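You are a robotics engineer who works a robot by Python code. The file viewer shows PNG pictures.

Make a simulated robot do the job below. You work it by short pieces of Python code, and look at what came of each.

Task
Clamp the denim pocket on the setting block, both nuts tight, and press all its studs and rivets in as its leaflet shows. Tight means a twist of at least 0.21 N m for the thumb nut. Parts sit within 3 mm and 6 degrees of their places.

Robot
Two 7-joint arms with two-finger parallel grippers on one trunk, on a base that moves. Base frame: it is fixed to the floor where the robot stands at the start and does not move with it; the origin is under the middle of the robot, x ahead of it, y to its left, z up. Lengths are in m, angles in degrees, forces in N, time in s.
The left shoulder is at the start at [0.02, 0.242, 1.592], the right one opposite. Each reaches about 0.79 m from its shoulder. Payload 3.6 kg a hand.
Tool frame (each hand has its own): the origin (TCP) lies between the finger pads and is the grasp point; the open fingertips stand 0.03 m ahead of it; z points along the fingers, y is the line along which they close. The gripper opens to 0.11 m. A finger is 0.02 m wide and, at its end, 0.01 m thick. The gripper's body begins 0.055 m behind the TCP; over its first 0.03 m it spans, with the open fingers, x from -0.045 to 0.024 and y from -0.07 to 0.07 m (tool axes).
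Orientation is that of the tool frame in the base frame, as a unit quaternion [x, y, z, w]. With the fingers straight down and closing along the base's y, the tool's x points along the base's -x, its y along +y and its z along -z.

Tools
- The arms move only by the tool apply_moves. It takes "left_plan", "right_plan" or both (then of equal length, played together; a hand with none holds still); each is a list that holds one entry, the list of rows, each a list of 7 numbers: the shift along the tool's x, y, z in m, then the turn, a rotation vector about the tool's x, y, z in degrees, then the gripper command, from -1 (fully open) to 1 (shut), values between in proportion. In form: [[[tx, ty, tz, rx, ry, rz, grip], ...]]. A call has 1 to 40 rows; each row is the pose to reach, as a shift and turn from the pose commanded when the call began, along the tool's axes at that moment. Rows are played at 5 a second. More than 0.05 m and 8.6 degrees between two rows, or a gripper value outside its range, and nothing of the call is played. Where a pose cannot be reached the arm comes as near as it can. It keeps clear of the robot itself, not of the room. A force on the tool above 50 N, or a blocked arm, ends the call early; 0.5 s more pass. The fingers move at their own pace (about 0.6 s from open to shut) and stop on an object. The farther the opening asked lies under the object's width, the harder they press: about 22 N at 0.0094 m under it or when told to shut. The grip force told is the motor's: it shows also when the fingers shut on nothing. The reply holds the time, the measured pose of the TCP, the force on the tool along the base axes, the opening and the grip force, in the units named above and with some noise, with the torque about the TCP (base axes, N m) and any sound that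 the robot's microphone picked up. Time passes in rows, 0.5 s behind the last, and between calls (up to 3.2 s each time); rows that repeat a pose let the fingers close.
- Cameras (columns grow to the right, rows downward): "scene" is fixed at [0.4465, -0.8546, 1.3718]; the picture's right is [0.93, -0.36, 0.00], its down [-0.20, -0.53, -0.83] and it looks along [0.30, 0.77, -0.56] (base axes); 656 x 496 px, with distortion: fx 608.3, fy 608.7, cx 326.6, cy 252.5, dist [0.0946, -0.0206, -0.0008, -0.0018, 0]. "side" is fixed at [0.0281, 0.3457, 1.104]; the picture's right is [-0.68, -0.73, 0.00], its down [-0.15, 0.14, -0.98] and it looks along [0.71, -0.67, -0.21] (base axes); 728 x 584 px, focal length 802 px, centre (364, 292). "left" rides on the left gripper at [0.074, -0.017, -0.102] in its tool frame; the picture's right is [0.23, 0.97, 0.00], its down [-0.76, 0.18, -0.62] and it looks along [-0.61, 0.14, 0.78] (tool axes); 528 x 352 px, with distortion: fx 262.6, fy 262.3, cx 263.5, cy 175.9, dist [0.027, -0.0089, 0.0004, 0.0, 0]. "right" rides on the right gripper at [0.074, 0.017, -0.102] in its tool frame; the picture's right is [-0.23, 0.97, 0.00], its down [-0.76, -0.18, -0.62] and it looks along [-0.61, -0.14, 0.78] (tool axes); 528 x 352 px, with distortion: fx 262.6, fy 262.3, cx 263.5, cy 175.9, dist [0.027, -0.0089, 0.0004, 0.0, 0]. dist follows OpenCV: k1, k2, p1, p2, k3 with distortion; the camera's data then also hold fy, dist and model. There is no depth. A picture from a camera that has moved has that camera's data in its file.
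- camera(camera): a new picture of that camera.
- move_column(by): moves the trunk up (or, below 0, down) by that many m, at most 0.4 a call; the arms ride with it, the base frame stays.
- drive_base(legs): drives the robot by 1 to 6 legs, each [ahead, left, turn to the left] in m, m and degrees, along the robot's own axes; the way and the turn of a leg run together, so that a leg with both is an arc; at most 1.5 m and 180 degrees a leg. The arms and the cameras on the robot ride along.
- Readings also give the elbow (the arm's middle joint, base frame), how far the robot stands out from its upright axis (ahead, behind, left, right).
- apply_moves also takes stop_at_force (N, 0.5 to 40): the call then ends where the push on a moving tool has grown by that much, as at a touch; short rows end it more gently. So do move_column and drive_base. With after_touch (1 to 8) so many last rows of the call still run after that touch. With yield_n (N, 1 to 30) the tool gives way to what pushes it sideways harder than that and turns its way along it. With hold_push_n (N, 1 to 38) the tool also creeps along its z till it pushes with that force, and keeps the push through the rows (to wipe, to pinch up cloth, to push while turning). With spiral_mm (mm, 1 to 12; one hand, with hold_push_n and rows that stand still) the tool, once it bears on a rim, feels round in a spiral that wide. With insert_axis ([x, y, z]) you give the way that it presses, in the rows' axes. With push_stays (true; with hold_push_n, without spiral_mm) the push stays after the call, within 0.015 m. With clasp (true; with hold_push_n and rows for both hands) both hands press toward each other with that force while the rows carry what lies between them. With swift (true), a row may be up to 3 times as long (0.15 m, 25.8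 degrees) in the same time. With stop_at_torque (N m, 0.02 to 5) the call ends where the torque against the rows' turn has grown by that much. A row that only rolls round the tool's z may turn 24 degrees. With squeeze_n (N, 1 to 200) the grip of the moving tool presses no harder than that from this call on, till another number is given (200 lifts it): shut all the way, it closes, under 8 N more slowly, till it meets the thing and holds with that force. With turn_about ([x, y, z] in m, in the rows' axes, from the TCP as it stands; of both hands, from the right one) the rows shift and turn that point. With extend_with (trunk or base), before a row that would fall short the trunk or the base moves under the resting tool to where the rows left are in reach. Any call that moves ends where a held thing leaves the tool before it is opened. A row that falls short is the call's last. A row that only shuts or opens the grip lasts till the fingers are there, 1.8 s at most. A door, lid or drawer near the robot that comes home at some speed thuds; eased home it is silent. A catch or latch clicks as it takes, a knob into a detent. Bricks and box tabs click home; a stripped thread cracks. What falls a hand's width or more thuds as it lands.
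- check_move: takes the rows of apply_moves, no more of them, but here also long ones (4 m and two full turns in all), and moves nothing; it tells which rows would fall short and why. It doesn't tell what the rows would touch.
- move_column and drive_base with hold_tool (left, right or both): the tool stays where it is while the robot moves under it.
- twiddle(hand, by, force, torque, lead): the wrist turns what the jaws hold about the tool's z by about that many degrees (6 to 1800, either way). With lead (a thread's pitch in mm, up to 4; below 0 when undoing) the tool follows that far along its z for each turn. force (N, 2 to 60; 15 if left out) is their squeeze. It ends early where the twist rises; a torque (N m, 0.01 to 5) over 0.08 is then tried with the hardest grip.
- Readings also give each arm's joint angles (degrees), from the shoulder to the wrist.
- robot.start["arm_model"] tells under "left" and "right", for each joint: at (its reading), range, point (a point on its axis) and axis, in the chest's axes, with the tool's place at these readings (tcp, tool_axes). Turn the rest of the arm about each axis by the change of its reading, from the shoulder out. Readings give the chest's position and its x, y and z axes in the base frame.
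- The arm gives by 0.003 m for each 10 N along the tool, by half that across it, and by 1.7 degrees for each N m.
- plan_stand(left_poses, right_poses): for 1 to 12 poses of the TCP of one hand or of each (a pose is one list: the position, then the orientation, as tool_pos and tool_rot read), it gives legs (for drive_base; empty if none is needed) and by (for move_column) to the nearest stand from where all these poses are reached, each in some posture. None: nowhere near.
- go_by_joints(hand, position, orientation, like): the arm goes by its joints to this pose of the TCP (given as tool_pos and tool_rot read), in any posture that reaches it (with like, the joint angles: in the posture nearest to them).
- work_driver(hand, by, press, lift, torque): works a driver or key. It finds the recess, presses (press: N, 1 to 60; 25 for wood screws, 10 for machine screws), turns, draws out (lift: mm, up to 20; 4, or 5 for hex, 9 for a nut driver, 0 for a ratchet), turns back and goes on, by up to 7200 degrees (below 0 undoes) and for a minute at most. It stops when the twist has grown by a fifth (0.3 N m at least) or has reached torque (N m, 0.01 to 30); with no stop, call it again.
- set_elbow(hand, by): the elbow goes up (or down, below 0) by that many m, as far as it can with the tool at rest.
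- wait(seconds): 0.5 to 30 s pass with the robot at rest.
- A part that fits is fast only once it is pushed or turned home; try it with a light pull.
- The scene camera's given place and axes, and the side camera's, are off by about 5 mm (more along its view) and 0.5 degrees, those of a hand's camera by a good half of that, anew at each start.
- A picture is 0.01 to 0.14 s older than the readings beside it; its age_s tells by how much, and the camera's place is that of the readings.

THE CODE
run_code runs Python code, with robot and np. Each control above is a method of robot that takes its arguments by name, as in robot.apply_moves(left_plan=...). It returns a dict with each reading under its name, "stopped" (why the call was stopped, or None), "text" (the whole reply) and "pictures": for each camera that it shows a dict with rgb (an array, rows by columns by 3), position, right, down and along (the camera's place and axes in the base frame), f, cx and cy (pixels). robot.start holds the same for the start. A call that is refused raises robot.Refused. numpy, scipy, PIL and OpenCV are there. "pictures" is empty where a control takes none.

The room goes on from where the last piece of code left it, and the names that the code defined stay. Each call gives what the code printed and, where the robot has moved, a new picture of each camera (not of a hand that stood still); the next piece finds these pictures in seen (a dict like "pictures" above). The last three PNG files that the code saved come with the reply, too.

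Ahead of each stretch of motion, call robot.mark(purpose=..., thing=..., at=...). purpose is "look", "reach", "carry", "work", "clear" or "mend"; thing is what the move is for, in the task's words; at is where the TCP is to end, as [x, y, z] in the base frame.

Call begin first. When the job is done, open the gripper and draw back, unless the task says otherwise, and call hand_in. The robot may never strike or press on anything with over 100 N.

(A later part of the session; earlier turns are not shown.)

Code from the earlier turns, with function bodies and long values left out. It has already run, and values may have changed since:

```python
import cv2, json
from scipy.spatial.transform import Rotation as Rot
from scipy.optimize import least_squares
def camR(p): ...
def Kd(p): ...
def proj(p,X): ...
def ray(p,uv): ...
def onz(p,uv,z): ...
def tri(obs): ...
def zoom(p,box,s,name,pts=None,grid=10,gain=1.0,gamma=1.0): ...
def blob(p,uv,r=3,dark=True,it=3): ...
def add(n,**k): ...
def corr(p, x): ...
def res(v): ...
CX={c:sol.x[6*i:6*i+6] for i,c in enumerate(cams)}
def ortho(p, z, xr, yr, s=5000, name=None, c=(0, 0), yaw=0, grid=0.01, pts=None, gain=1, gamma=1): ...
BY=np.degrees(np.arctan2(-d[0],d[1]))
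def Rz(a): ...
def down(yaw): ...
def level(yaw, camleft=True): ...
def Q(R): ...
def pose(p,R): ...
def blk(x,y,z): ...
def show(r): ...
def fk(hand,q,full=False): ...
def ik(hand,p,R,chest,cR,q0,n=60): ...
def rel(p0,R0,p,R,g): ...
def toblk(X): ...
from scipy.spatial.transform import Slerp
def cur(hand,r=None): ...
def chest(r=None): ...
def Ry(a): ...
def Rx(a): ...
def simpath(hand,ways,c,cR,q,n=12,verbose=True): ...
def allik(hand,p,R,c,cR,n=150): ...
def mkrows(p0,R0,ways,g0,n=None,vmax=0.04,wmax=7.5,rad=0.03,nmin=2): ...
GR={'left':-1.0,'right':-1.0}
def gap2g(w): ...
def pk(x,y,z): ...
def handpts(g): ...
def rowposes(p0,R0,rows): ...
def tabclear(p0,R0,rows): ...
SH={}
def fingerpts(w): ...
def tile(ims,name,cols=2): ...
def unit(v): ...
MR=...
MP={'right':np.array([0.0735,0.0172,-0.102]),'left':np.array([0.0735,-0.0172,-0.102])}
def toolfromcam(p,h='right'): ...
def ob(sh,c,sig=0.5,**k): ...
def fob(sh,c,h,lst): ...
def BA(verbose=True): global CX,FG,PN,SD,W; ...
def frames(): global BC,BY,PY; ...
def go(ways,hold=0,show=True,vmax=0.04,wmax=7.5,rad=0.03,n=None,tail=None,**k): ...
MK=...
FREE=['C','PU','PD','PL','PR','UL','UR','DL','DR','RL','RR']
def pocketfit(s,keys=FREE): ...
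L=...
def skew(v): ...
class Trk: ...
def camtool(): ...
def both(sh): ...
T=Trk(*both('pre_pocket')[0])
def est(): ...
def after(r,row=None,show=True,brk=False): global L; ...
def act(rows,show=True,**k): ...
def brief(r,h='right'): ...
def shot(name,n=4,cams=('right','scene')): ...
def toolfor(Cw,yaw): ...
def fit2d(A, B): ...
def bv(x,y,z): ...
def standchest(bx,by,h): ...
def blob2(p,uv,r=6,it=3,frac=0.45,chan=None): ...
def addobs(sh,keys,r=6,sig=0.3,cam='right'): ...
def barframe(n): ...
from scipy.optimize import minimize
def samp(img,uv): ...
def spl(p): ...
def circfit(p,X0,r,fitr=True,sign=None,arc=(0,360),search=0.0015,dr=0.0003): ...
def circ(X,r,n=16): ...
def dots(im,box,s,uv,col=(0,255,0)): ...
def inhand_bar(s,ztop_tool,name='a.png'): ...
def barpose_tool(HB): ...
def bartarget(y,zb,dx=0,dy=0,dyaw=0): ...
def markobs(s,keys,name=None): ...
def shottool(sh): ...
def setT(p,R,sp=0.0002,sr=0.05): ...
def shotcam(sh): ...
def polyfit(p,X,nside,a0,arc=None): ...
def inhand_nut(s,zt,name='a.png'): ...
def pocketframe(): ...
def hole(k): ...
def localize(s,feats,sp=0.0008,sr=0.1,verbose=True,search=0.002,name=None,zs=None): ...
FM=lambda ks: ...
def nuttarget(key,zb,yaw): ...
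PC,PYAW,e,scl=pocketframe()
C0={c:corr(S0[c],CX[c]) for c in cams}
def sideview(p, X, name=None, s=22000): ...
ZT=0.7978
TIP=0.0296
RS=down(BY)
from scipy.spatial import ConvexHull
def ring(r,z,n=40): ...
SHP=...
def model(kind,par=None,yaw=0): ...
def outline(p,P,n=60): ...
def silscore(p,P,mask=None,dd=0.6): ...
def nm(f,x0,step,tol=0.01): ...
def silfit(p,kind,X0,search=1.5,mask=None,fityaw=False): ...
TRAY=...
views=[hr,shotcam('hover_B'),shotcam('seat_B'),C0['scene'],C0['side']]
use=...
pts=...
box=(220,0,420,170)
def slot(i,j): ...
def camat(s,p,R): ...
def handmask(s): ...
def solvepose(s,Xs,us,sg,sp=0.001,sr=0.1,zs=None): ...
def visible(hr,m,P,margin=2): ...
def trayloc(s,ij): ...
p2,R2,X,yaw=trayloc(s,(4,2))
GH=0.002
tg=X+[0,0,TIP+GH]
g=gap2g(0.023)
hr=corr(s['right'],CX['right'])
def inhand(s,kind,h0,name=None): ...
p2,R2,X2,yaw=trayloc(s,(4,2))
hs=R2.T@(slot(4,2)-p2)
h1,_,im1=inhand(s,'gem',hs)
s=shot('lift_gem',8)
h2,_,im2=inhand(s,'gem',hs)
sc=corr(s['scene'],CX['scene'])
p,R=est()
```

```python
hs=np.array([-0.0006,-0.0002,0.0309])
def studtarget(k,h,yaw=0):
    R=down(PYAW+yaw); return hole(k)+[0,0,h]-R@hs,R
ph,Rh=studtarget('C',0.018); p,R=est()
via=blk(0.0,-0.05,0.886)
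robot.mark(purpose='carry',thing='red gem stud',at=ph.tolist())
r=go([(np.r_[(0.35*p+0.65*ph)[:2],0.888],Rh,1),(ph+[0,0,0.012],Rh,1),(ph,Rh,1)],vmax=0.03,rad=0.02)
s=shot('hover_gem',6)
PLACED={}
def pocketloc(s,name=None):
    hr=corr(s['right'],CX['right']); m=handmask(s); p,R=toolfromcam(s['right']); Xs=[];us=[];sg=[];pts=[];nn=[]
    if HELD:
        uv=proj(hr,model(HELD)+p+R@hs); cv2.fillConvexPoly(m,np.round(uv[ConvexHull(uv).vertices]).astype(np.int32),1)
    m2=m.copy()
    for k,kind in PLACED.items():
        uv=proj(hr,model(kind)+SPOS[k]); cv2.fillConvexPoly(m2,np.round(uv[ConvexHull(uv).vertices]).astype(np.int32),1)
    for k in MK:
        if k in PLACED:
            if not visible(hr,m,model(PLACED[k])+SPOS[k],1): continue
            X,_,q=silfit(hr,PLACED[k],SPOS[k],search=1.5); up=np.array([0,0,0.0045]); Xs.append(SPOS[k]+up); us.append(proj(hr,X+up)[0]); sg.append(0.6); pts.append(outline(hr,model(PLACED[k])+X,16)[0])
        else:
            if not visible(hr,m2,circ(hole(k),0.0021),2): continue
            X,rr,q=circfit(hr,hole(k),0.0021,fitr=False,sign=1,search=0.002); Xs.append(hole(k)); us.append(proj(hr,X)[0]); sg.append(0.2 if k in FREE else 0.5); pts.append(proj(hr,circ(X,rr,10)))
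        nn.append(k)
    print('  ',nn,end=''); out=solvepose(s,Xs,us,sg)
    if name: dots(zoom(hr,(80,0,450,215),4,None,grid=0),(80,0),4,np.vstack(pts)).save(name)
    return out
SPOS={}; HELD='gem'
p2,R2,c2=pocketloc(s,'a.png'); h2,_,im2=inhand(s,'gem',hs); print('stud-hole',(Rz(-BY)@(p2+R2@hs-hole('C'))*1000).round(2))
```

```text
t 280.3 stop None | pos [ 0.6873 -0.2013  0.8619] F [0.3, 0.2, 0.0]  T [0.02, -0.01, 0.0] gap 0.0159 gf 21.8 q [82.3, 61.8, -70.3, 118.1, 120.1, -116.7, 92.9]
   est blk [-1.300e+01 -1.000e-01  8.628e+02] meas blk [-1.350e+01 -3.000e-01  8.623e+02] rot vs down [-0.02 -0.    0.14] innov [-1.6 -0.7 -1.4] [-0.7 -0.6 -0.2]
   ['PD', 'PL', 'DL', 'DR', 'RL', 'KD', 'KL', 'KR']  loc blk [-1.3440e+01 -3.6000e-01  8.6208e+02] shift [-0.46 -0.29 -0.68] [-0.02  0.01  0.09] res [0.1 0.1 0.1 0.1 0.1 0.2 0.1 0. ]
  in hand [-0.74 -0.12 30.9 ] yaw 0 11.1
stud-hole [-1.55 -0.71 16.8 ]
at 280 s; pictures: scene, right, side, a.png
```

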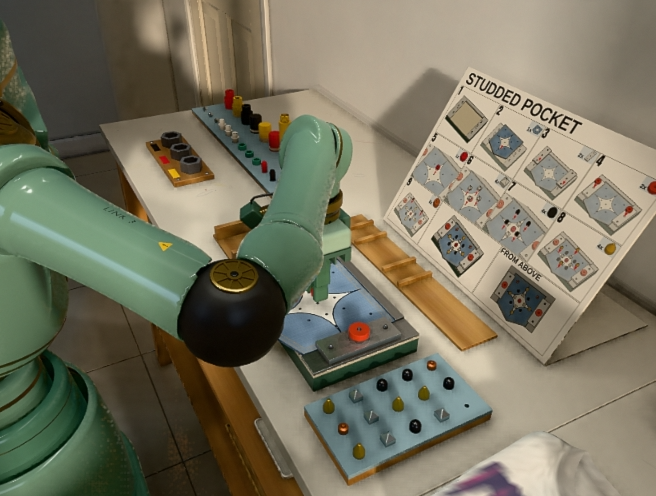

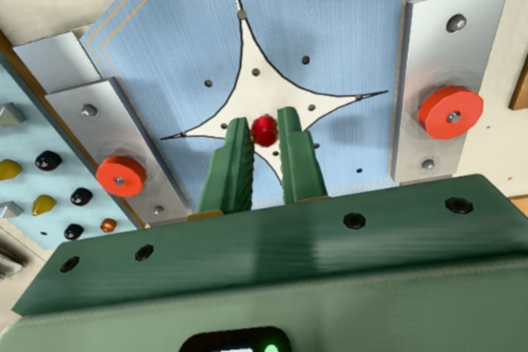

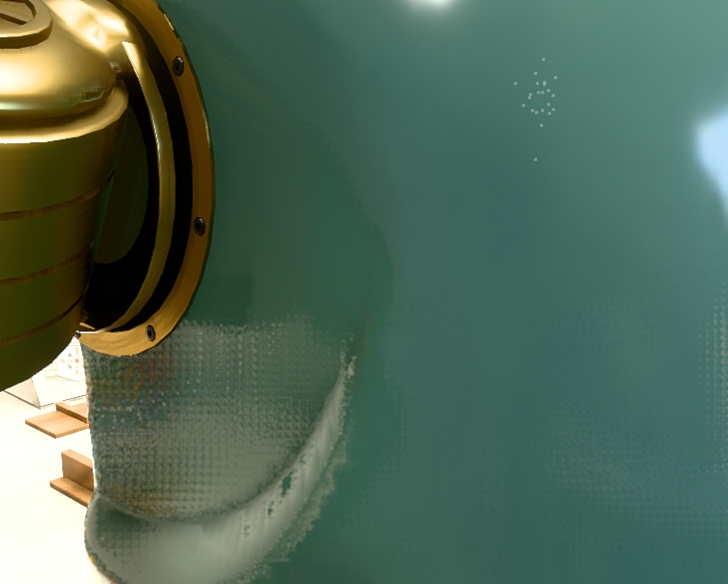

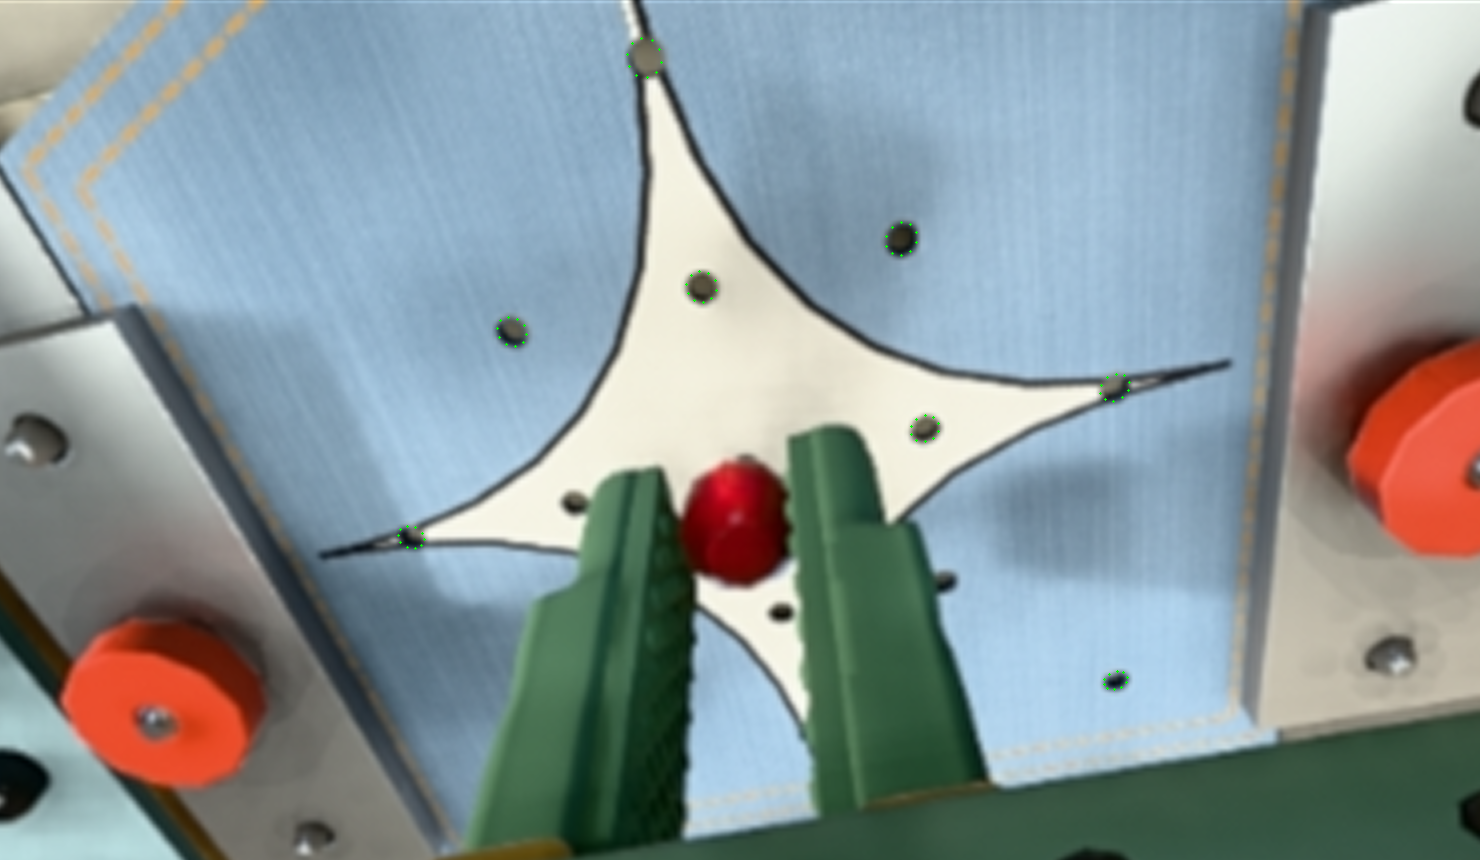

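```python
setT(p2,R2,0.0002); hs=np.array([-0.0006,-0.0001,0.0309])
p,R=est(); hh=[0.0145,0.012,0.010,0.0085,0.007,0.0055,0.004,0.0025,0.001,0.0]
rows=[rel(p,R,*studtarget('C',h),1) for h in hh]
robot.mark(purpose='work',thing='red gem stud',at=studtarget('C',0)[0].tolist())
r=act(rows,stop_at_force=4)
s=shot('touch_gem',4); p2,R2,c2=pocketloc(s,'a.png'); h2,_,im2=inhand(s,'gem',hs); print('stud-hole',(Rz(-BY)@(p2+R2@hs-hole('C'))*1000).round(2))
```

```text
t 282.8 stop None | pos [ 0.6891 -0.201   0.8468] F [-1.6, -0.6, -1.6]  T [0.09, 0.02, -0.02] gap 0.0157 gf 22.4 q [79.9, 61.2, -70.4, 117.2, 116.9, -114.4, 91.6]
   > heard: snap
   est blk [-1.170e+01  3.000e-01  8.456e+02] meas blk [-1.130e+01  4.000e-01  8.464e+02] rot vs down [ 0.02  0.05 -0.06] innov [ 0.2 -0.3  1.5] [1.  0.8 0.4]
   ['PD', 'DL', 'DR', 'RL', 'KD', 'KL', 'KR']  loc blk [-1.1800e+01  8.0000e-02  8.4517e+02] shift [-0.08 -0.21 -0.44] [-0.01  0.02 -0.13] res [0.1 0.1 0.1 0.1 0.7 0.2 0. ]
  in hand [-0.5   0.22 30.9 ] yaw 0 10.0
stud-hole [ 0.06 -0.15 -0.11]
at 283 s; pictures: scene, right, side, a.png
```

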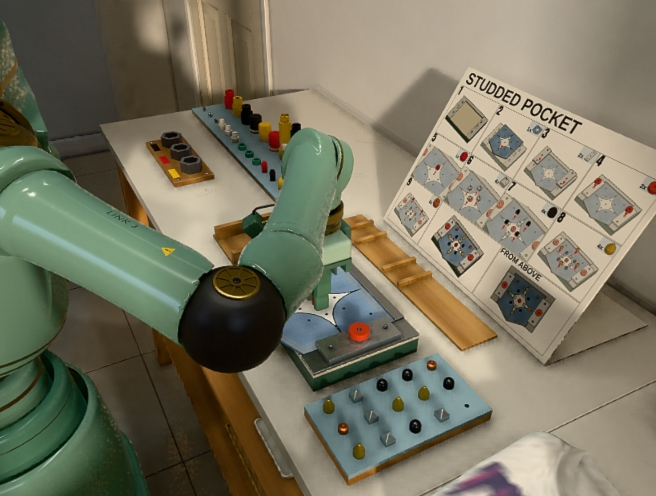

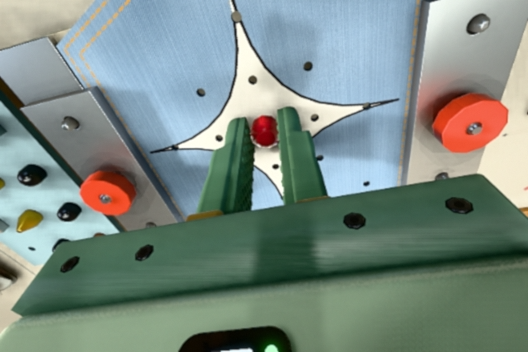

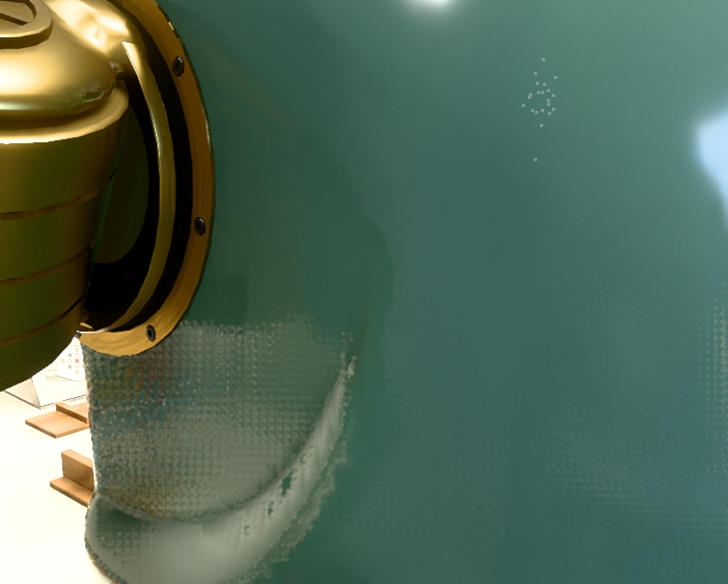

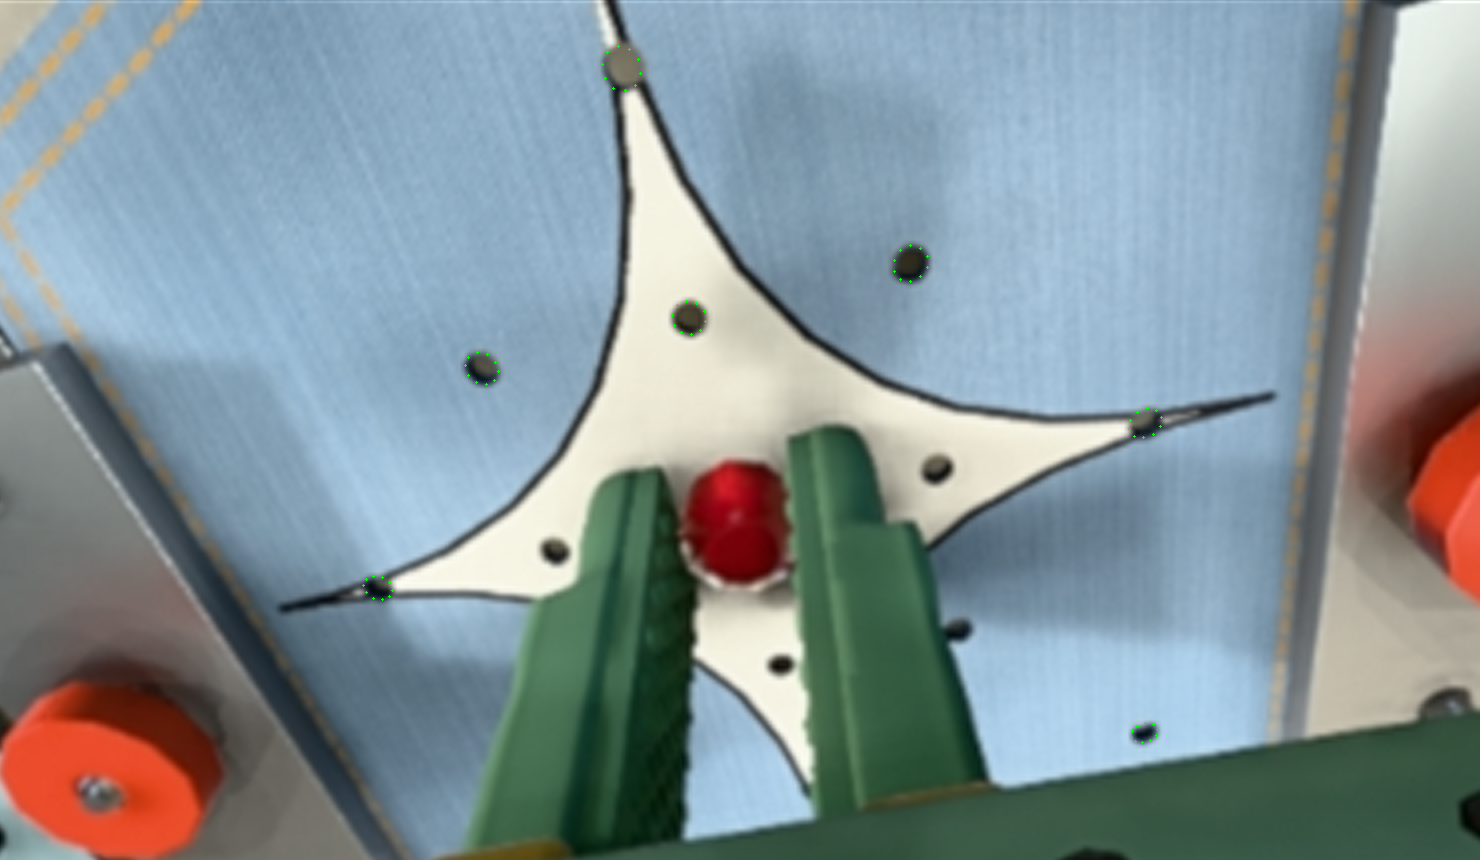

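```python
setT(p2,R2,0.0002)
robot.mark(purpose='work',thing='red gem stud',at=T.p.tolist())
r=act([[0,0,0.0015,0,0,0,1],[0,0,0.003,0,0,0,1],[0,0,0.0035,0,0,0,1],[0,0,0.0035,0,0,0,1],[0,0,0.0035,0,0,0,1]])
s=shot('press_gem',3); p2,R2,c2=pocketloc(s); h2,_,im1=inhand(s,'gem',hs)
r=act([[0,0,-0.002,0,0,0,1],[0,0,-0.004,0,0,0,1],[0,0,-0.0047,0,0,0,1],[0,0,-0.0047,0,0,0,1],[0,0,-0.0047,0,0,0,1]])
s=shot('pull_gem',3); p2,R2,c2=pocketloc(s); h2,_,im2=inhand(s,'gem',hs)
tile([im1,im2],'a.png')
```

```text
t 283.8 stop None | pos [ 0.689  -0.201   0.8467] F [-2.3, -1.2, 8.7] [-1.68, -1.65, 7.68] T [-0.02, 0.09, -0.03] gap 0.0157 gf 22.0 q [79.8, 61.2, -70.4, 117.1, 116.6, -114.4, 91.6]
   est blk [-1.180e+01  1.000e-01  8.419e+02] meas blk [-1.180e+01 -1.000e-01  8.464e+02] rot vs down [ 0.01  0.07 -0.19] innov [0.3 0.1 2.7] [0.3 0.1 2. ]
   ['PD', 'PL', 'DL', 'DR', 'RL', 'KD', 'KL', 'KR']  loc blk [-1.1880e+01  1.4000e-01  8.4513e+02] shift [-0.13  0.23 -0.97] [ 0.    0.01 -0.05] res [0.  0.1 0.1 0.  0.1 0.5 0.2 0.1]
  in hand [-0.53  0.19 30.9 ] yaw 0 9.9
t 284.9 stop None | pos [ 0.6891 -0.201   0.8468] F [-1.6, 0.3, -5.3] [-1.15, 0.33, -4.61] T [0.0, 0.03, -0.01] gap 0.0157 gf 21.9 q [79.9, 61.2, -70.5, 117.2, 116.8, -114.5, 91.7]
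   est blk [-1.180e+01  1.000e-01  8.466e+02] meas blk [-1.190e+01 -3.000e-01  8.462e+02] rot vs down [ 0.    0.07 -0.19] innov [ 0.3 -0.2  1.6] [ 0.  -0.6  0.4]
   ['PD', 'PL', 'DL', 'DR', 'RL', 'KD', 'KL', 'KR']  loc blk [-1.1800e+01  1.2000e-01  8.4517e+02] shift [ 0.19  0.54 -0.5 ] [ 0.02 -0.   -0.07] res [0.  0.1 0.1 0.  0.  0.5 0.1 0.1]
  in hand [-0.49  0.17 30.9 ] yaw 0 9.8
at 285 s; pictures: scene, side, a.png
```

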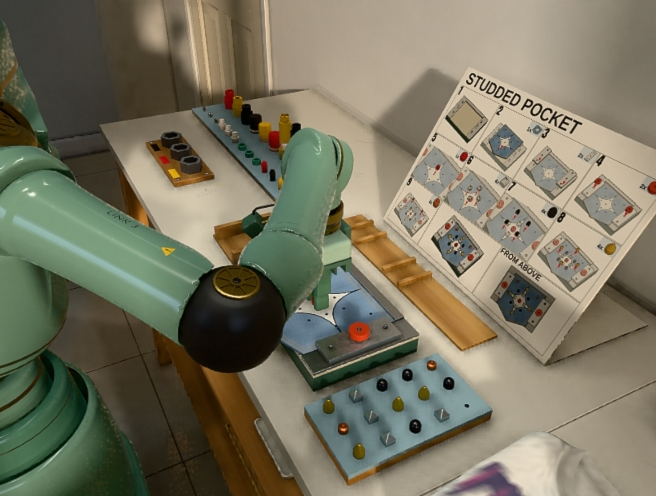

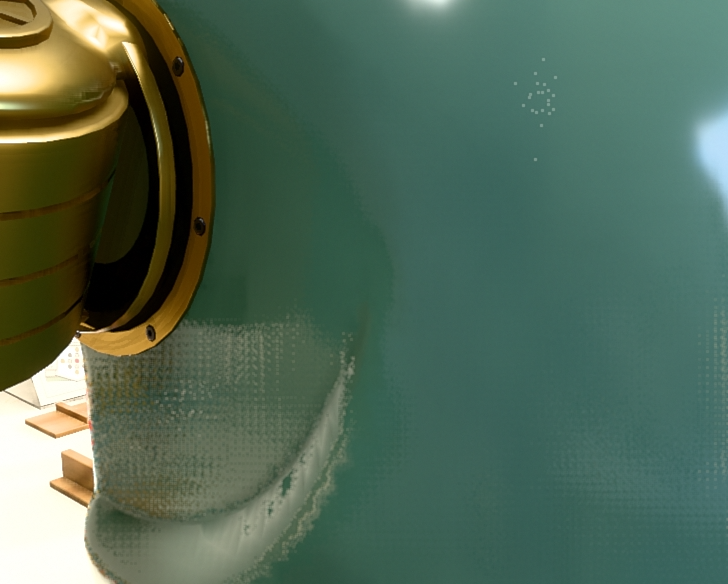

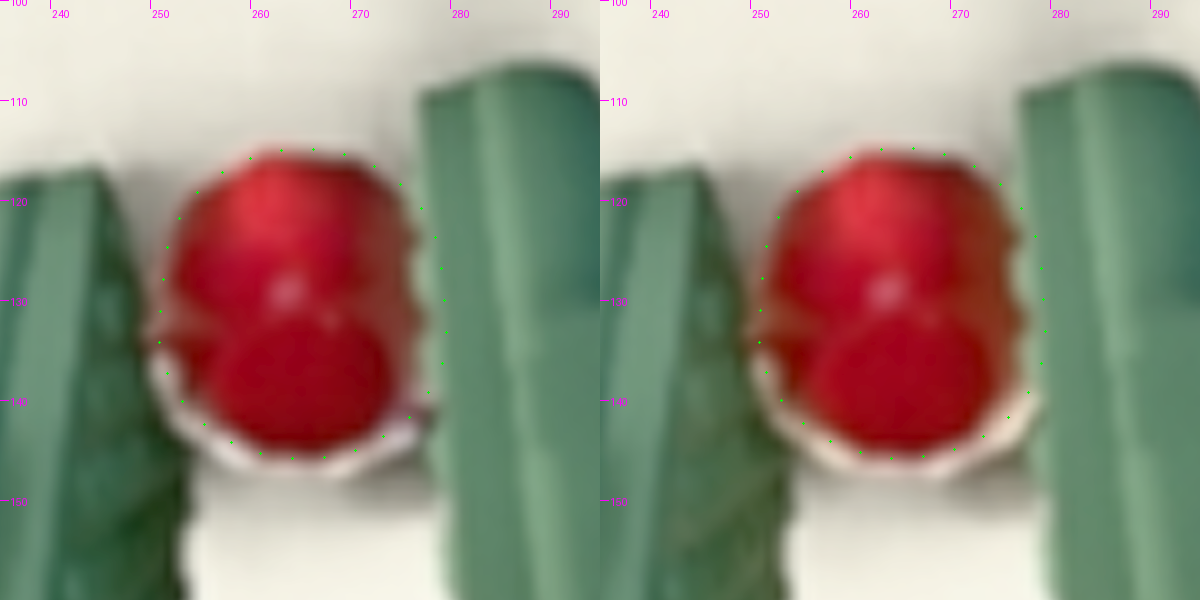

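```python
WID={'gem':0.016,'pyr':0.013,'dome':0.013,'cone':0.0135,'rivet':0.012}
HGT={'gem':0.012,'pyr':0.0137,'dome':0.0125,'cone':0.0175,'rivet':0.011}
NAME={'gem':'red gem stud','pyr':'pyramid stud','dome':'black dome stud','cone':'brass cone stud','rivet':'copper rivet'}
EMPTY=[(4,2)]
def clearance(rows,held=False,skip=()):
    obs=[(blk(0,y,0),0.0145,0.8395) for y in(-.098,.098)]+[(SPOS[k],0.0085 if PLACED[k] in('pyr','gem') else 0.007,SPOS[k][2]+HGT[PLACED[k]]) for k in PLACED if k not in skip]+[(slot(*k),0.0085,ZT+HGT[v]) for k,v in TRAY.items() if k not in skip]
    p0,R0=est(); ps=[(p0,R0,GR['right'])]+rowposes(p0,R0,rows); best=1
    for (a,Ra,ga),(b,Rb,gb) in zip(ps[:-1],ps[1:]):
        for t in(0.33,0.66,1):
            w=(WID[held]/2 if held else (1-gb)/2*0.055); P=np.array([(x,sg*y,TIP) for x in(-.01,0,.01) for sg in(-1,1) for y in(w,w+.0105)]+([(0,0,TIP+0.013)] if held else []))
            X=a*(1-t)+b*t+P@Rb.T
            for c,rr,zt in obs:
                best=min(best,np.hypot(np.clip(np.linalg.norm(X[:,:2]-c[:2],axis=1)-rr,0,None),np.clip(X[:,2]-zt,0,None)).min())
    return best
def trayloc(s,ij):
    hr=corr(s['right'],CX['right']); m=handmask(s); Xs=[];us=[];sg=[]; up=np.array([0,0,0.0045]); m2=m.copy()
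    for k,kind in TRAY.items():
        uv=proj(hr,model(kind)+slot(*k)); 
        if np.abs(uv).max()<2000: cv2.fillConvexPoly(m2,np.round(uv[ConvexHull(uv).vertices]).astype(np.int32),1)
        if max(abs(k[0]-ij[0]),abs(k[1]-ij[1]))>2 or not visible(hr,m,model(kind)+slot(*k)): continue
        X,_,q=silfit(hr,kind,slot(*k),search=2); Xs.append(slot(*k)+up); us.append(proj(hr,X+up)[0]); sg.append(0.35)
    for k in EMPTY:
        if max(abs(k[0]-ij[0]),abs(k[1]-ij[1]))>2 or not visible(hr,m2,circ(slot(*k),0.0026),3): continue
        X,rr,q=circfit(hr,slot(*k)+[0,0,DZH],RTH,fitr=False,sign=1,search=0.002); Xs.append(slot(*k)+[0,0,DZH]); us.append(proj(hr,X)[0]); sg.append(0.35)
    p,R,c_=solvepose(s,Xs,us,sg,zs=0.0007) if Xs else (*toolfromcam(s['right']),hr)
    X,yaw,q=silfit(c_,TRAY[ij],slot(*ij),search=2,fityaw=TRAY[ij]=='pyr',mask=lambda pts,N:1.0-m[np.round(pts[:,1]+2*N[:,1]).astype(int),np.round(pts[:,0]+2*N[:,0]).astype(int)]*0.9)
    print('  stud',TRAY[ij],ij,'off',(Rz(-BY)@(X-slot(*ij))*1000).round(2)[:2],'yaw',round(yaw,1),round(q,1))
    return p,R,X,yaw
# size and height of a tray hole, from the gem's empty place
DZH=0; RTH=0.0025
s_=SH['lift_gem']; E_=EMPTY; EMPTY=[]; p_,R_,X_,_=trayloc(s_,(3,2)); EMPTY=E_
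X,rr,q=circfit(camat(s_,p_,R_),slot(4,2),0.0025,sign=1); print('tray hole',(Rz(-BY)@(X-slot(4,2))*1000).round(2),rr,q); RTH=rr
def small(r):
    h=[l for l in r['text'].split('\n') if l.startswith('heard')]
    print('  t',r['clock'],'stop',(r['stopped'] or '')[:30],'F',r.get('right_mean force',r['right_contact_force']),'gap',r['right_finger_gap'],h,'elbow z',r['right_elbow'][2]); return h
def release_and_reach(k,ij,yaw):
    """open on the set stud k, rise, go above tray place ij"""
    global HELD
    kind=TRAY[ij]; p,R=est(); g=gap2g(L['right_finger_gap']+0.0038); g2=gap2g(WID[kind]+0.009)
    robot.mark(purpose='clear',thing=NAME[HELD],at=(p+[0,0,0.03]).tolist())
    r=act([[0,0,0,0,0,0,g]],show=False)
    PLACED[k]=HELD; SPOS[k]=hole(k); HELD=None
    p,R=est(); Rt=down(BY+yaw); tS=slot(*ij)+[0,0,TIP+0.021]; sl=Slerp([0,1],Rot.from_matrix([R,Rt]))
    a=np.r_[p[:2],0.872]; b=np.r_[(0.8*p+0.2*tS)[:2],0.884]; c=np.r_[(0.2*p+0.8*tS)[:2],0.882]
    ways=[(a,R,g),(b,sl(0.2).as_matrix(),g),(c,sl(0.85).as_matrix(),g2),(tS+[0,0,0.010],Rt,g2),(tS,Rt,g2)]
    rows=mkrows(p,R,ways,g,vmax=0.032,rad=0.007); cl=clearance(rows,skip=(k,)); print('  reach rows',len(rows),'clear',round(cl*1000,1)); assert cl>0.0005
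    robot.mark(purpose='reach',thing=NAME[kind],at=tS.tolist())
    r=act(rows,show=False); small(r); assert not r['stopped']
def pick(ij,yaw):
    global hs,HELD
    kind=TRAY[ij]; s=shot('tmp',4,('right',)); p2,R2,X,sy=trayloc(s,ij); setT(p2,R2,0.0003)
    assert np.linalg.norm((X-slot(*ij))[:2])<0.0015 and np.linalg.norm((X-p2)[:2])<0.005
    X=0.5*(X+slot(*ij)); tg=X+[0,0,TIP+GH]; g=gap2g(WID[kind]+0.007); Rt=down(BY+yaw)
    robot.mark(purpose='reach',thing=NAME[kind],at=tg.tolist())
    r=go([(tg,Rt,g)],vmax=0.009,tail=[1.0],show=False); small(r); assert not r['stopped'] and abs(r['right_finger_gap']-WID[kind])<0.0015
    s=shot('tmp',4,('right',)); p2,R2,X2,sy=trayloc(s,ij); setT(p2,R2,0.0003)
    h0=R2.T@(slot(*ij)-p2); h1,sy,im=inhand(s,kind,h0); hs=np.r_[0.5*(h0[0]+h1[0]),0.3*h1[1],h0[2]]; print('  hs',(h0*1000).round(2),(hs*1000).round(2))
    TRAY.pop(ij); EMPTY.append(ij); HELD=kind; return im
def carry(k,yaw):
    p,R=est(); ph,Rh=studtarget(k,0.019,yaw); sl=Slerp([0,1],Rot.from_matrix([R,Rh]))
    a=np.r_[p[:2],0.862]; b=np.r_[(0.8*p+0.2*ph)[:2],0.890]; c=np.r_[(0.12*p+0.88*ph)[:2],0.890]
    ways=[(a,R,1),(b,sl(0.2).as_matrix(),1),(c,Rh,1),(ph+[0,0,0.010],Rh,1),(ph,Rh,1)]
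    rows=mkrows(p,R,ways,1,vmax=0.028,rad=0.008); cl=clearance(rows,HELD); print('  carry rows',len(rows),'clear',round(cl*1000,1)); assert cl>0.002
    robot.mark(purpose='carry',thing=NAME[HELD],at=ph.tolist())
    r=act(rows,show=False); small(r); assert not r['stopped'] and abs(r['right_finger_gap']-WID[HELD])<0.0015
def look(k):
    global hs
    s=shot('tmp',4,('right',)); p2,R2,c2=pocketloc(s,'a.png'); setT(p2,R2,0.0002)
    h1,sy,im=inhand(s,HELD,hs); assert np.abs(h1-hs).max()<0.0012
    hs=np.r_[0.5*(hs[0]+h1[0]),hs[1],hs[2]]
    d=Rz(-BY)@(p2+R2@hs-hole(k)); print('  stud-hole',(d*1000).round(2)); assert np.abs(d[:2]).max()<0.004; return im
def press(k,yaw):
    p,R=est(); hh=[0.0155,0.012,0.009,0.0065,0.004,0.002,0.0,-0.0015,-0.002]
    rows=[rel(p,R,*studtarget(k,h,yaw),1) for h in hh]
    robot.mark(purpose='work',thing=NAME[HELD],at=studtarget(k,0,yaw)[0].tolist())
    r=act(rows,show=False,stop_at_force=12); h=small(r)
    s=shot('tmp',3,('right',)); p2,R2,c2=pocketloc(s); h1,sy,im=inhand(s,HELD,hs)
    d=Rz(-BY)@(p2+R2@hs-hole(k)); print('  END stud-hole',(d*1000).round(2))
    F=np.array(r['right_contact_force']); setT(p2-R2@((R2.T@F)*[0.00015,0.00015,0.0003]),R2,0.0004)
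    return any('snap' in x for x in h),im
setT(p2+[0,0,0.0014],R2,0.0004)
release_and_reach('C',(3,2),0); im1=pick((3,2),0); carry('PU',0); im2=look('PU'); tile([im1,im2],'b.png')
```

```text
loc blk [  69.25 -235.2   884.65] shift [-0.1   0.36  0.29] [ 0.01  0.   -0.01] res [0.2 0.2 0.  0.1]
  stud pyr (3, 2) off [0.04 0.1 ] yaw 0.6 7.0
tray hole [-0.04 -0.09  0.  ] 0.0026953018830687112 13.516985975294908
  reach rows 11 clear 6.9
  t 288.9 stop  F [-0.3, 0.0, 0.0] gap 0.022 [] elbow z 1.0428
  loc blk [  31.89 -240.17  850.48] shift [0.67 0.39 0.55] [ 0.01 -0.01 -0.07] res [0.2 0.  0.1 0.1 0.1 0.1 0. ]
  stud pyr (3, 2) off [ 0.04 -0.01] yaw 0.4 6.0
  t 290.8 stop  F [0.9, -0.9, -1.0] gap 0.012 [] elbow z 1.0383
  loc blk [  31.12 -240.59  829.05] shift [ 0.43  0.16 -0.53] [-0.01  0.01 -0.09] res [0.2 0.2 0.  0.2 0.2 0.3]
  stud pyr (3, 2) off [-0.06 -1.37] yaw 1.3 6.0
  in hand [ 0.08 -0.07 31.25] yaw 0.1 6.0
  hs [ 0.   -0.09 31.25] [ 4.000e-02 -2.000e-02  3.125e+01]
  carry rows 13 clear 10.4
  t 293.8 stop  F [0.2, -0.4, -0.2] gap 0.012 [] elbow z 1.0335
   ['C', 'PD', 'PL', 'PR', 'UL', 'UR', 'DR', 'RL', 'RR', 'KL', 'KR']  loc blk [ 1.5030e+01 -4.7000e-01  8.6497e+02] shift [-0.87 -0.26  0.32] [-0.03 -0.01  0.1 ] res [0.3 0.2 0.1 0.  0.1 0.1 0.  0.  0.1 0.3 0.1]
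  in hand [ 0.24  0.07 31.25] yaw 2.7 7.1
  stud-hole [-1.8  -0.65 19.34]
at 294 s; pictures: scene, right, side, a.png, b.png
```

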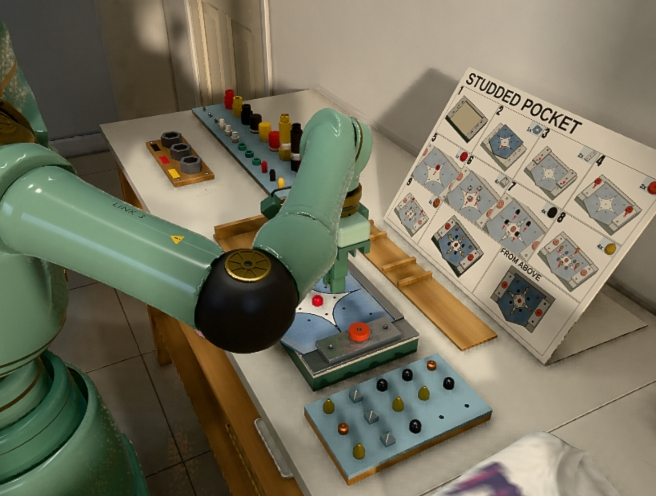

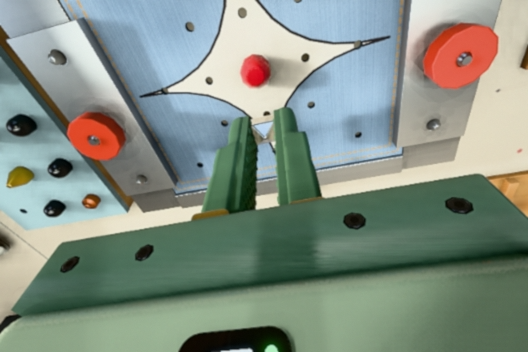

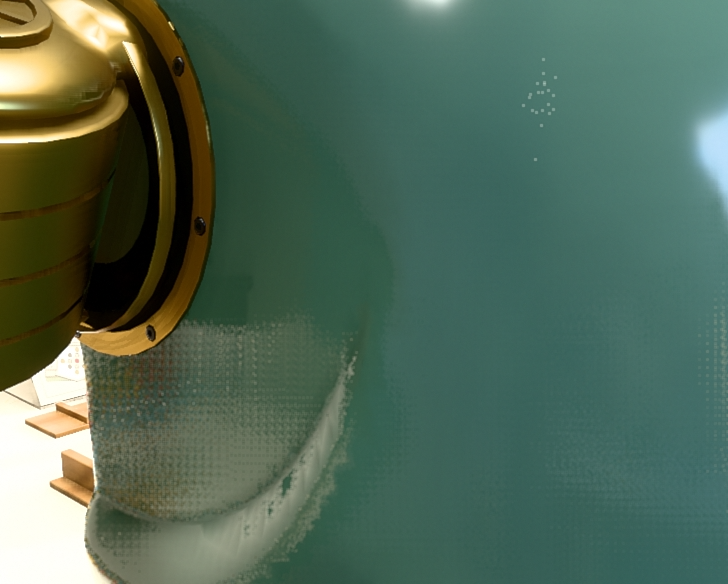

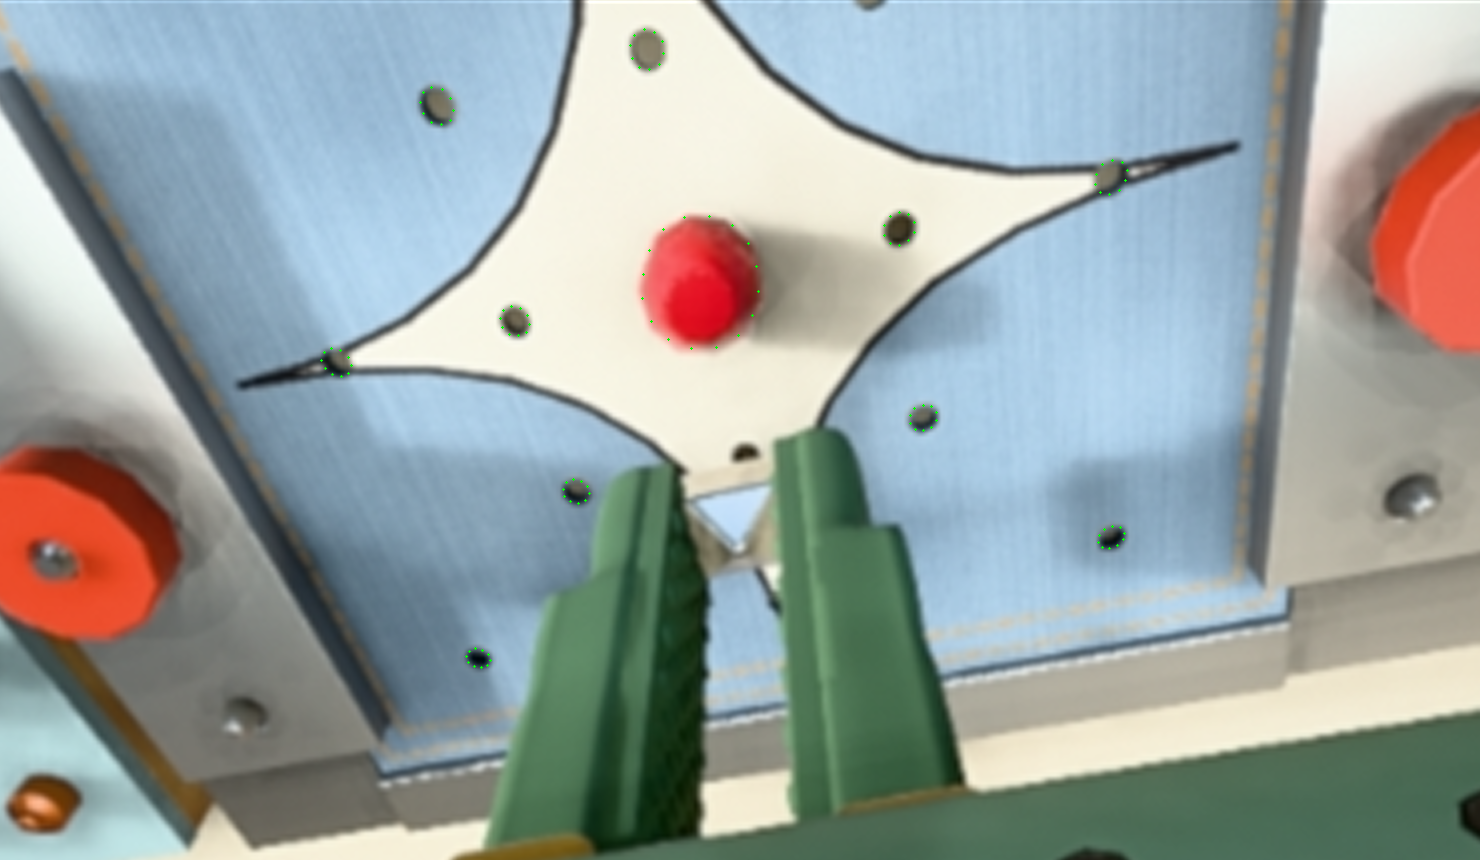

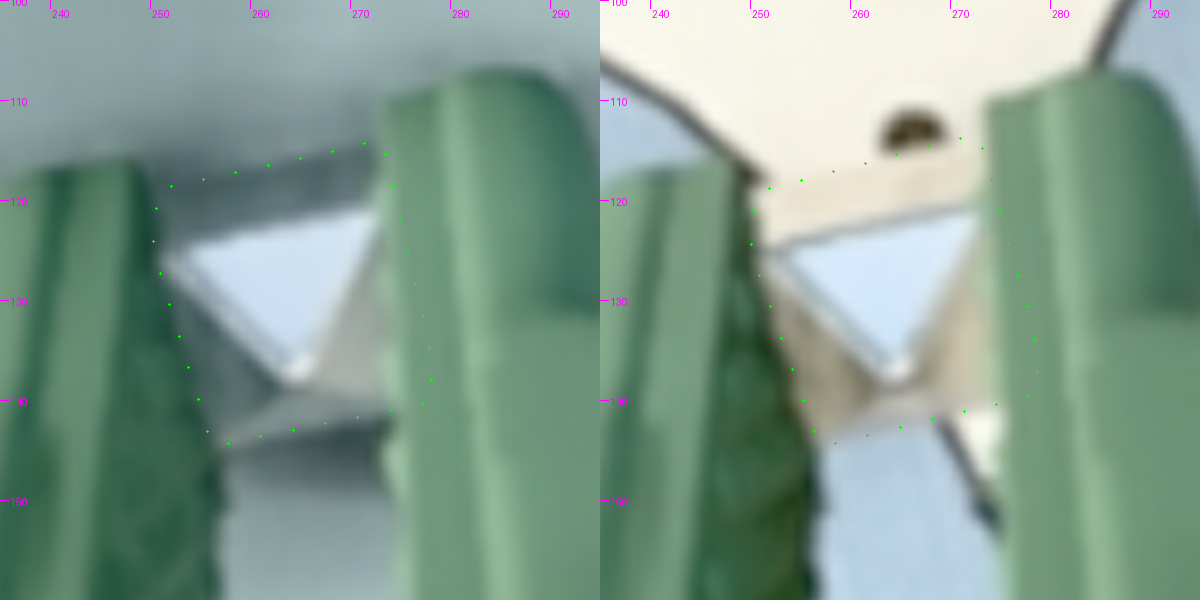

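```python
ok,im=press('PU',0); print(ok); im.save('b.png')
```

```text
t 295.8 stop  F [0.0, -0.8, 3.6] gap 0.012 ['heard: snap'] elbow z 1.019
   ['C', 'PD', 'PL', 'PR', 'UL', 'DR', 'RL', 'RR', 'KL', 'KR']  loc blk [1.6820e+01 1.1000e-01 8.4552e+02] shift [ 0.18 -0.57  0.59] [ 0.   -0.01 -0.07] res [0.4 0.1 0.1 0.1 0.  0.1 0.1 0.1 0.2 0.1]
  in hand [1.200e-01 3.000e-02 3.125e+01] yaw -0.7 7.7
  END stud-hole [-0.01 -0.1  -0.11]
True
at 296 s; pictures: scene, right, side, b.png
```

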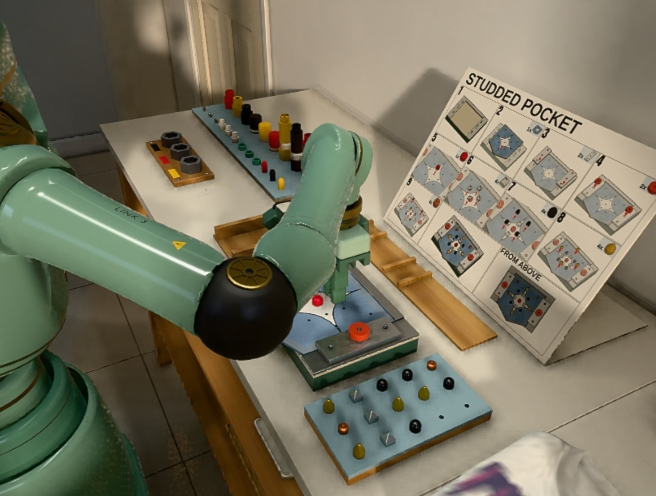

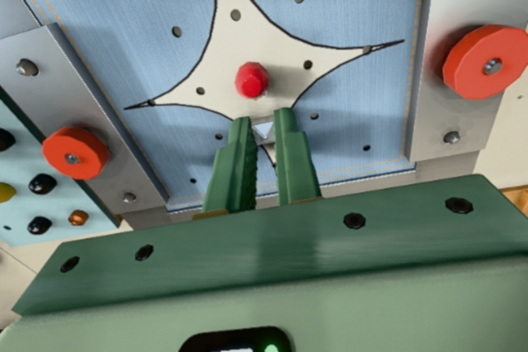

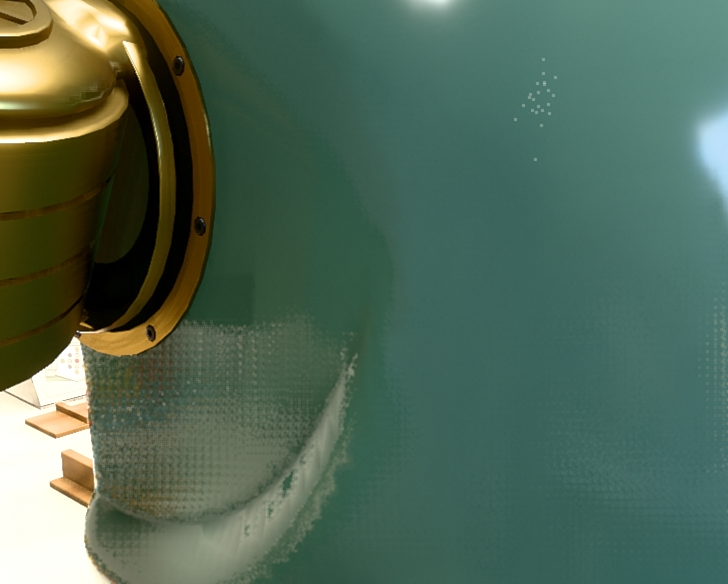

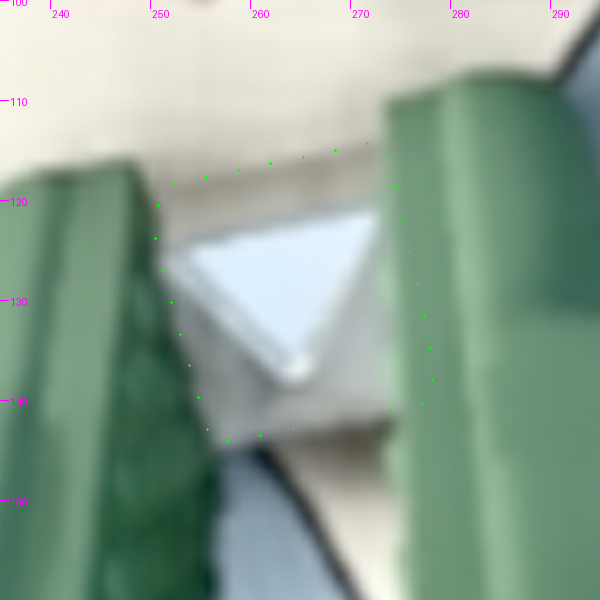

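```python
import inspect
FF={0:bv(0.0015,0.0006,0),90:bv(0.001,0.0003,0)}
def release_and_reach(k,ij,yaw):
    global HELD
    kind=TRAY[ij]; p,R=est(); g=gap2g(L['right_finger_gap']+0.0038); g2=gap2g(WID[kind]+0.009)
    robot.mark(purpose='clear',thing=NAME[HELD],at=(p+[0,0,0.03]).tolist())
    up=float(np.clip(L['right_contact_force'][2]*0.0003,0,0.003))
    r=act([[0,0,-up,0,0,0,g]],show=False)
    PLACED[k]=HELD; SPOS[k]=hole(k); HELD=None
    p,R=est(); Rt=down(BY+yaw); tS=slot(*ij)+[0,0,TIP+0.021]; sl=Slerp([0,1],Rot.from_matrix([R,Rt]))
    a=np.r_[p[:2],0.872]; b=np.r_[(0.8*p+0.2*tS)[:2],0.884]; c=np.r_[(0.2*p+0.8*tS)[:2],0.882]
    ways=[(a,R,g),(b,sl(0.2).as_matrix(),g),(c,sl(0.85).as_matrix(),g2),(tS+[0,0,0.010],Rt,g2),(tS,Rt,g2)]
    rows=mkrows(p,R,ways,g,vmax=0.032,rad=0.007); cl=clearance(rows,skip=(k,)); print('  reach rows',len(rows),'clear',round(cl*1000,1)); assert cl>0.0005
    robot.mark(purpose='reach',thing=NAME[kind],at=tS.tolist())
    r=act(rows,show=False); small(r); assert not r['stopped']
def carry(k,yaw):
    p,R=est(); ph,Rh=studtarget(k,0.019,yaw); ph=ph+FF[yaw]; sl=Slerp([0,1],Rot.from_matrix([R,Rh]))
    a=np.r_[p[:2],0.862]; b=np.r_[(0.8*p+0.2*ph)[:2],0.890]; c=np.r_[(0.12*p+0.88*ph)[:2],0.890]
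    ways=[(a,R,1),(b,sl(0.2).as_matrix(),1),(c,Rh,1),(ph+[0,0,0.010],Rh,1),(ph,Rh,1)]
    rows=mkrows(p,R,ways,1,vmax=0.028,rad=0.008); cl=clearance(rows,HELD); print('  carry rows',len(rows),'clear',round(cl*1000,1)); assert cl>0.002
    robot.mark(purpose='carry',thing=NAME[HELD],at=ph.tolist())
    r=act(rows,show=False); small(r); assert not r['stopped'] and abs(r['right_finger_gap']-WID[HELD])<0.0015
LAST='PU'
def cycle(ij,k,yaw):
    global LAST
    print('==',TRAY[ij],ij,'->',k)
    release_and_reach(LAST,ij,yaw); im1=pick(ij,yaw); carry(k,yaw); im2=look(k); ok,im3=press(k,yaw); LAST=k
    tile([im1,im2,im3],'b.png',3); assert ok,'no snap'
cycle((1,2),'PD',0)
```

```text
== pyr (1, 2) -> PD
  reach rows 12 clear 7.7
  t 299.6 stop  F [-0.3, 0.1, 0.3] gap 0.0222 [] elbow z 1.0778
  loc blk [ -44.17 -240.32  847.11] shift [ 0.8  -0.02 -0.47] [-0.01 -0.02 -0.08] res [0.1 0.3 0.1 0.2 0.  0.3 0.1]
  stud pyr (1, 2) off [0.   0.02] yaw -0.8 6.7
  t 301.3 stop  F [0.3, 0.2, 0.8] gap 0.0117 [] elbow z 1.071
  loc blk [ -44.64 -239.62  829.35] shift [ 0.45  0.29 -0.54] [-0.01  0.01 -0.05] res [0.1 0.1 0.1 0.1 0.3]
  stud pyr (1, 2) off [ 0.46 -0.6 ] yaw 0.3 5.9
  in hand [-0.31 -1.25 31.55] yaw 1.6 5.8
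  hs [ 0.19 -0.86 31.55] [-0.06 -0.37 31.55]
  carry rows 13 clear 9.6
  t 304.2 stop  F [-0.2, -0.6, -0.4] gap 0.0117 [] elbow z 1.033
   ['DL', 'DR', 'KD', 'KL', 'KR']  loc blk [-3.9460e+01  6.6000e-01  8.6501e+02] shift [-0.36 -0.15 -0.  ] [ 0.02  0.   -0.05] res [0.1 0.1 0.1 0.2 0.2]
  in hand [-0.1  -0.55 31.55] yaw -1.0 6.5
  stud-hole [-0.08  0.18 19.08]
  t 306.2 stop  F [-0.7, -0.3, 1.1] gap 0.0117 [] elbow z 1.0237
   ['DL', 'KD', 'KL', 'KR']  loc blk [-3.8750e+01 -3.2000e-01  8.4491e+02] shift [ 0.29 -0.46  0.37] [ 0.01  0.   -0.03] res [0.1 0.1 0.  0.3]
  in hand [-0.34 -0.21 31.55] yaw 0.6 8.3
  END stud-hole [ 0.64 -0.79 -1.02]
Traceback (most recent call last):
  File "code75", line 30, in <module>
    cycle((1,2),'PD',0)
    ~~~~~^^^^^^^^^^^^^^
  File "code75", line 29, in cycle
    tile([im1,im2,im3],'b.png',3); assert ok,'no snap'
                                          ^^
AssertionError: no snap
at 306 s; pictures: scene, right, side, a.png, b.png
```

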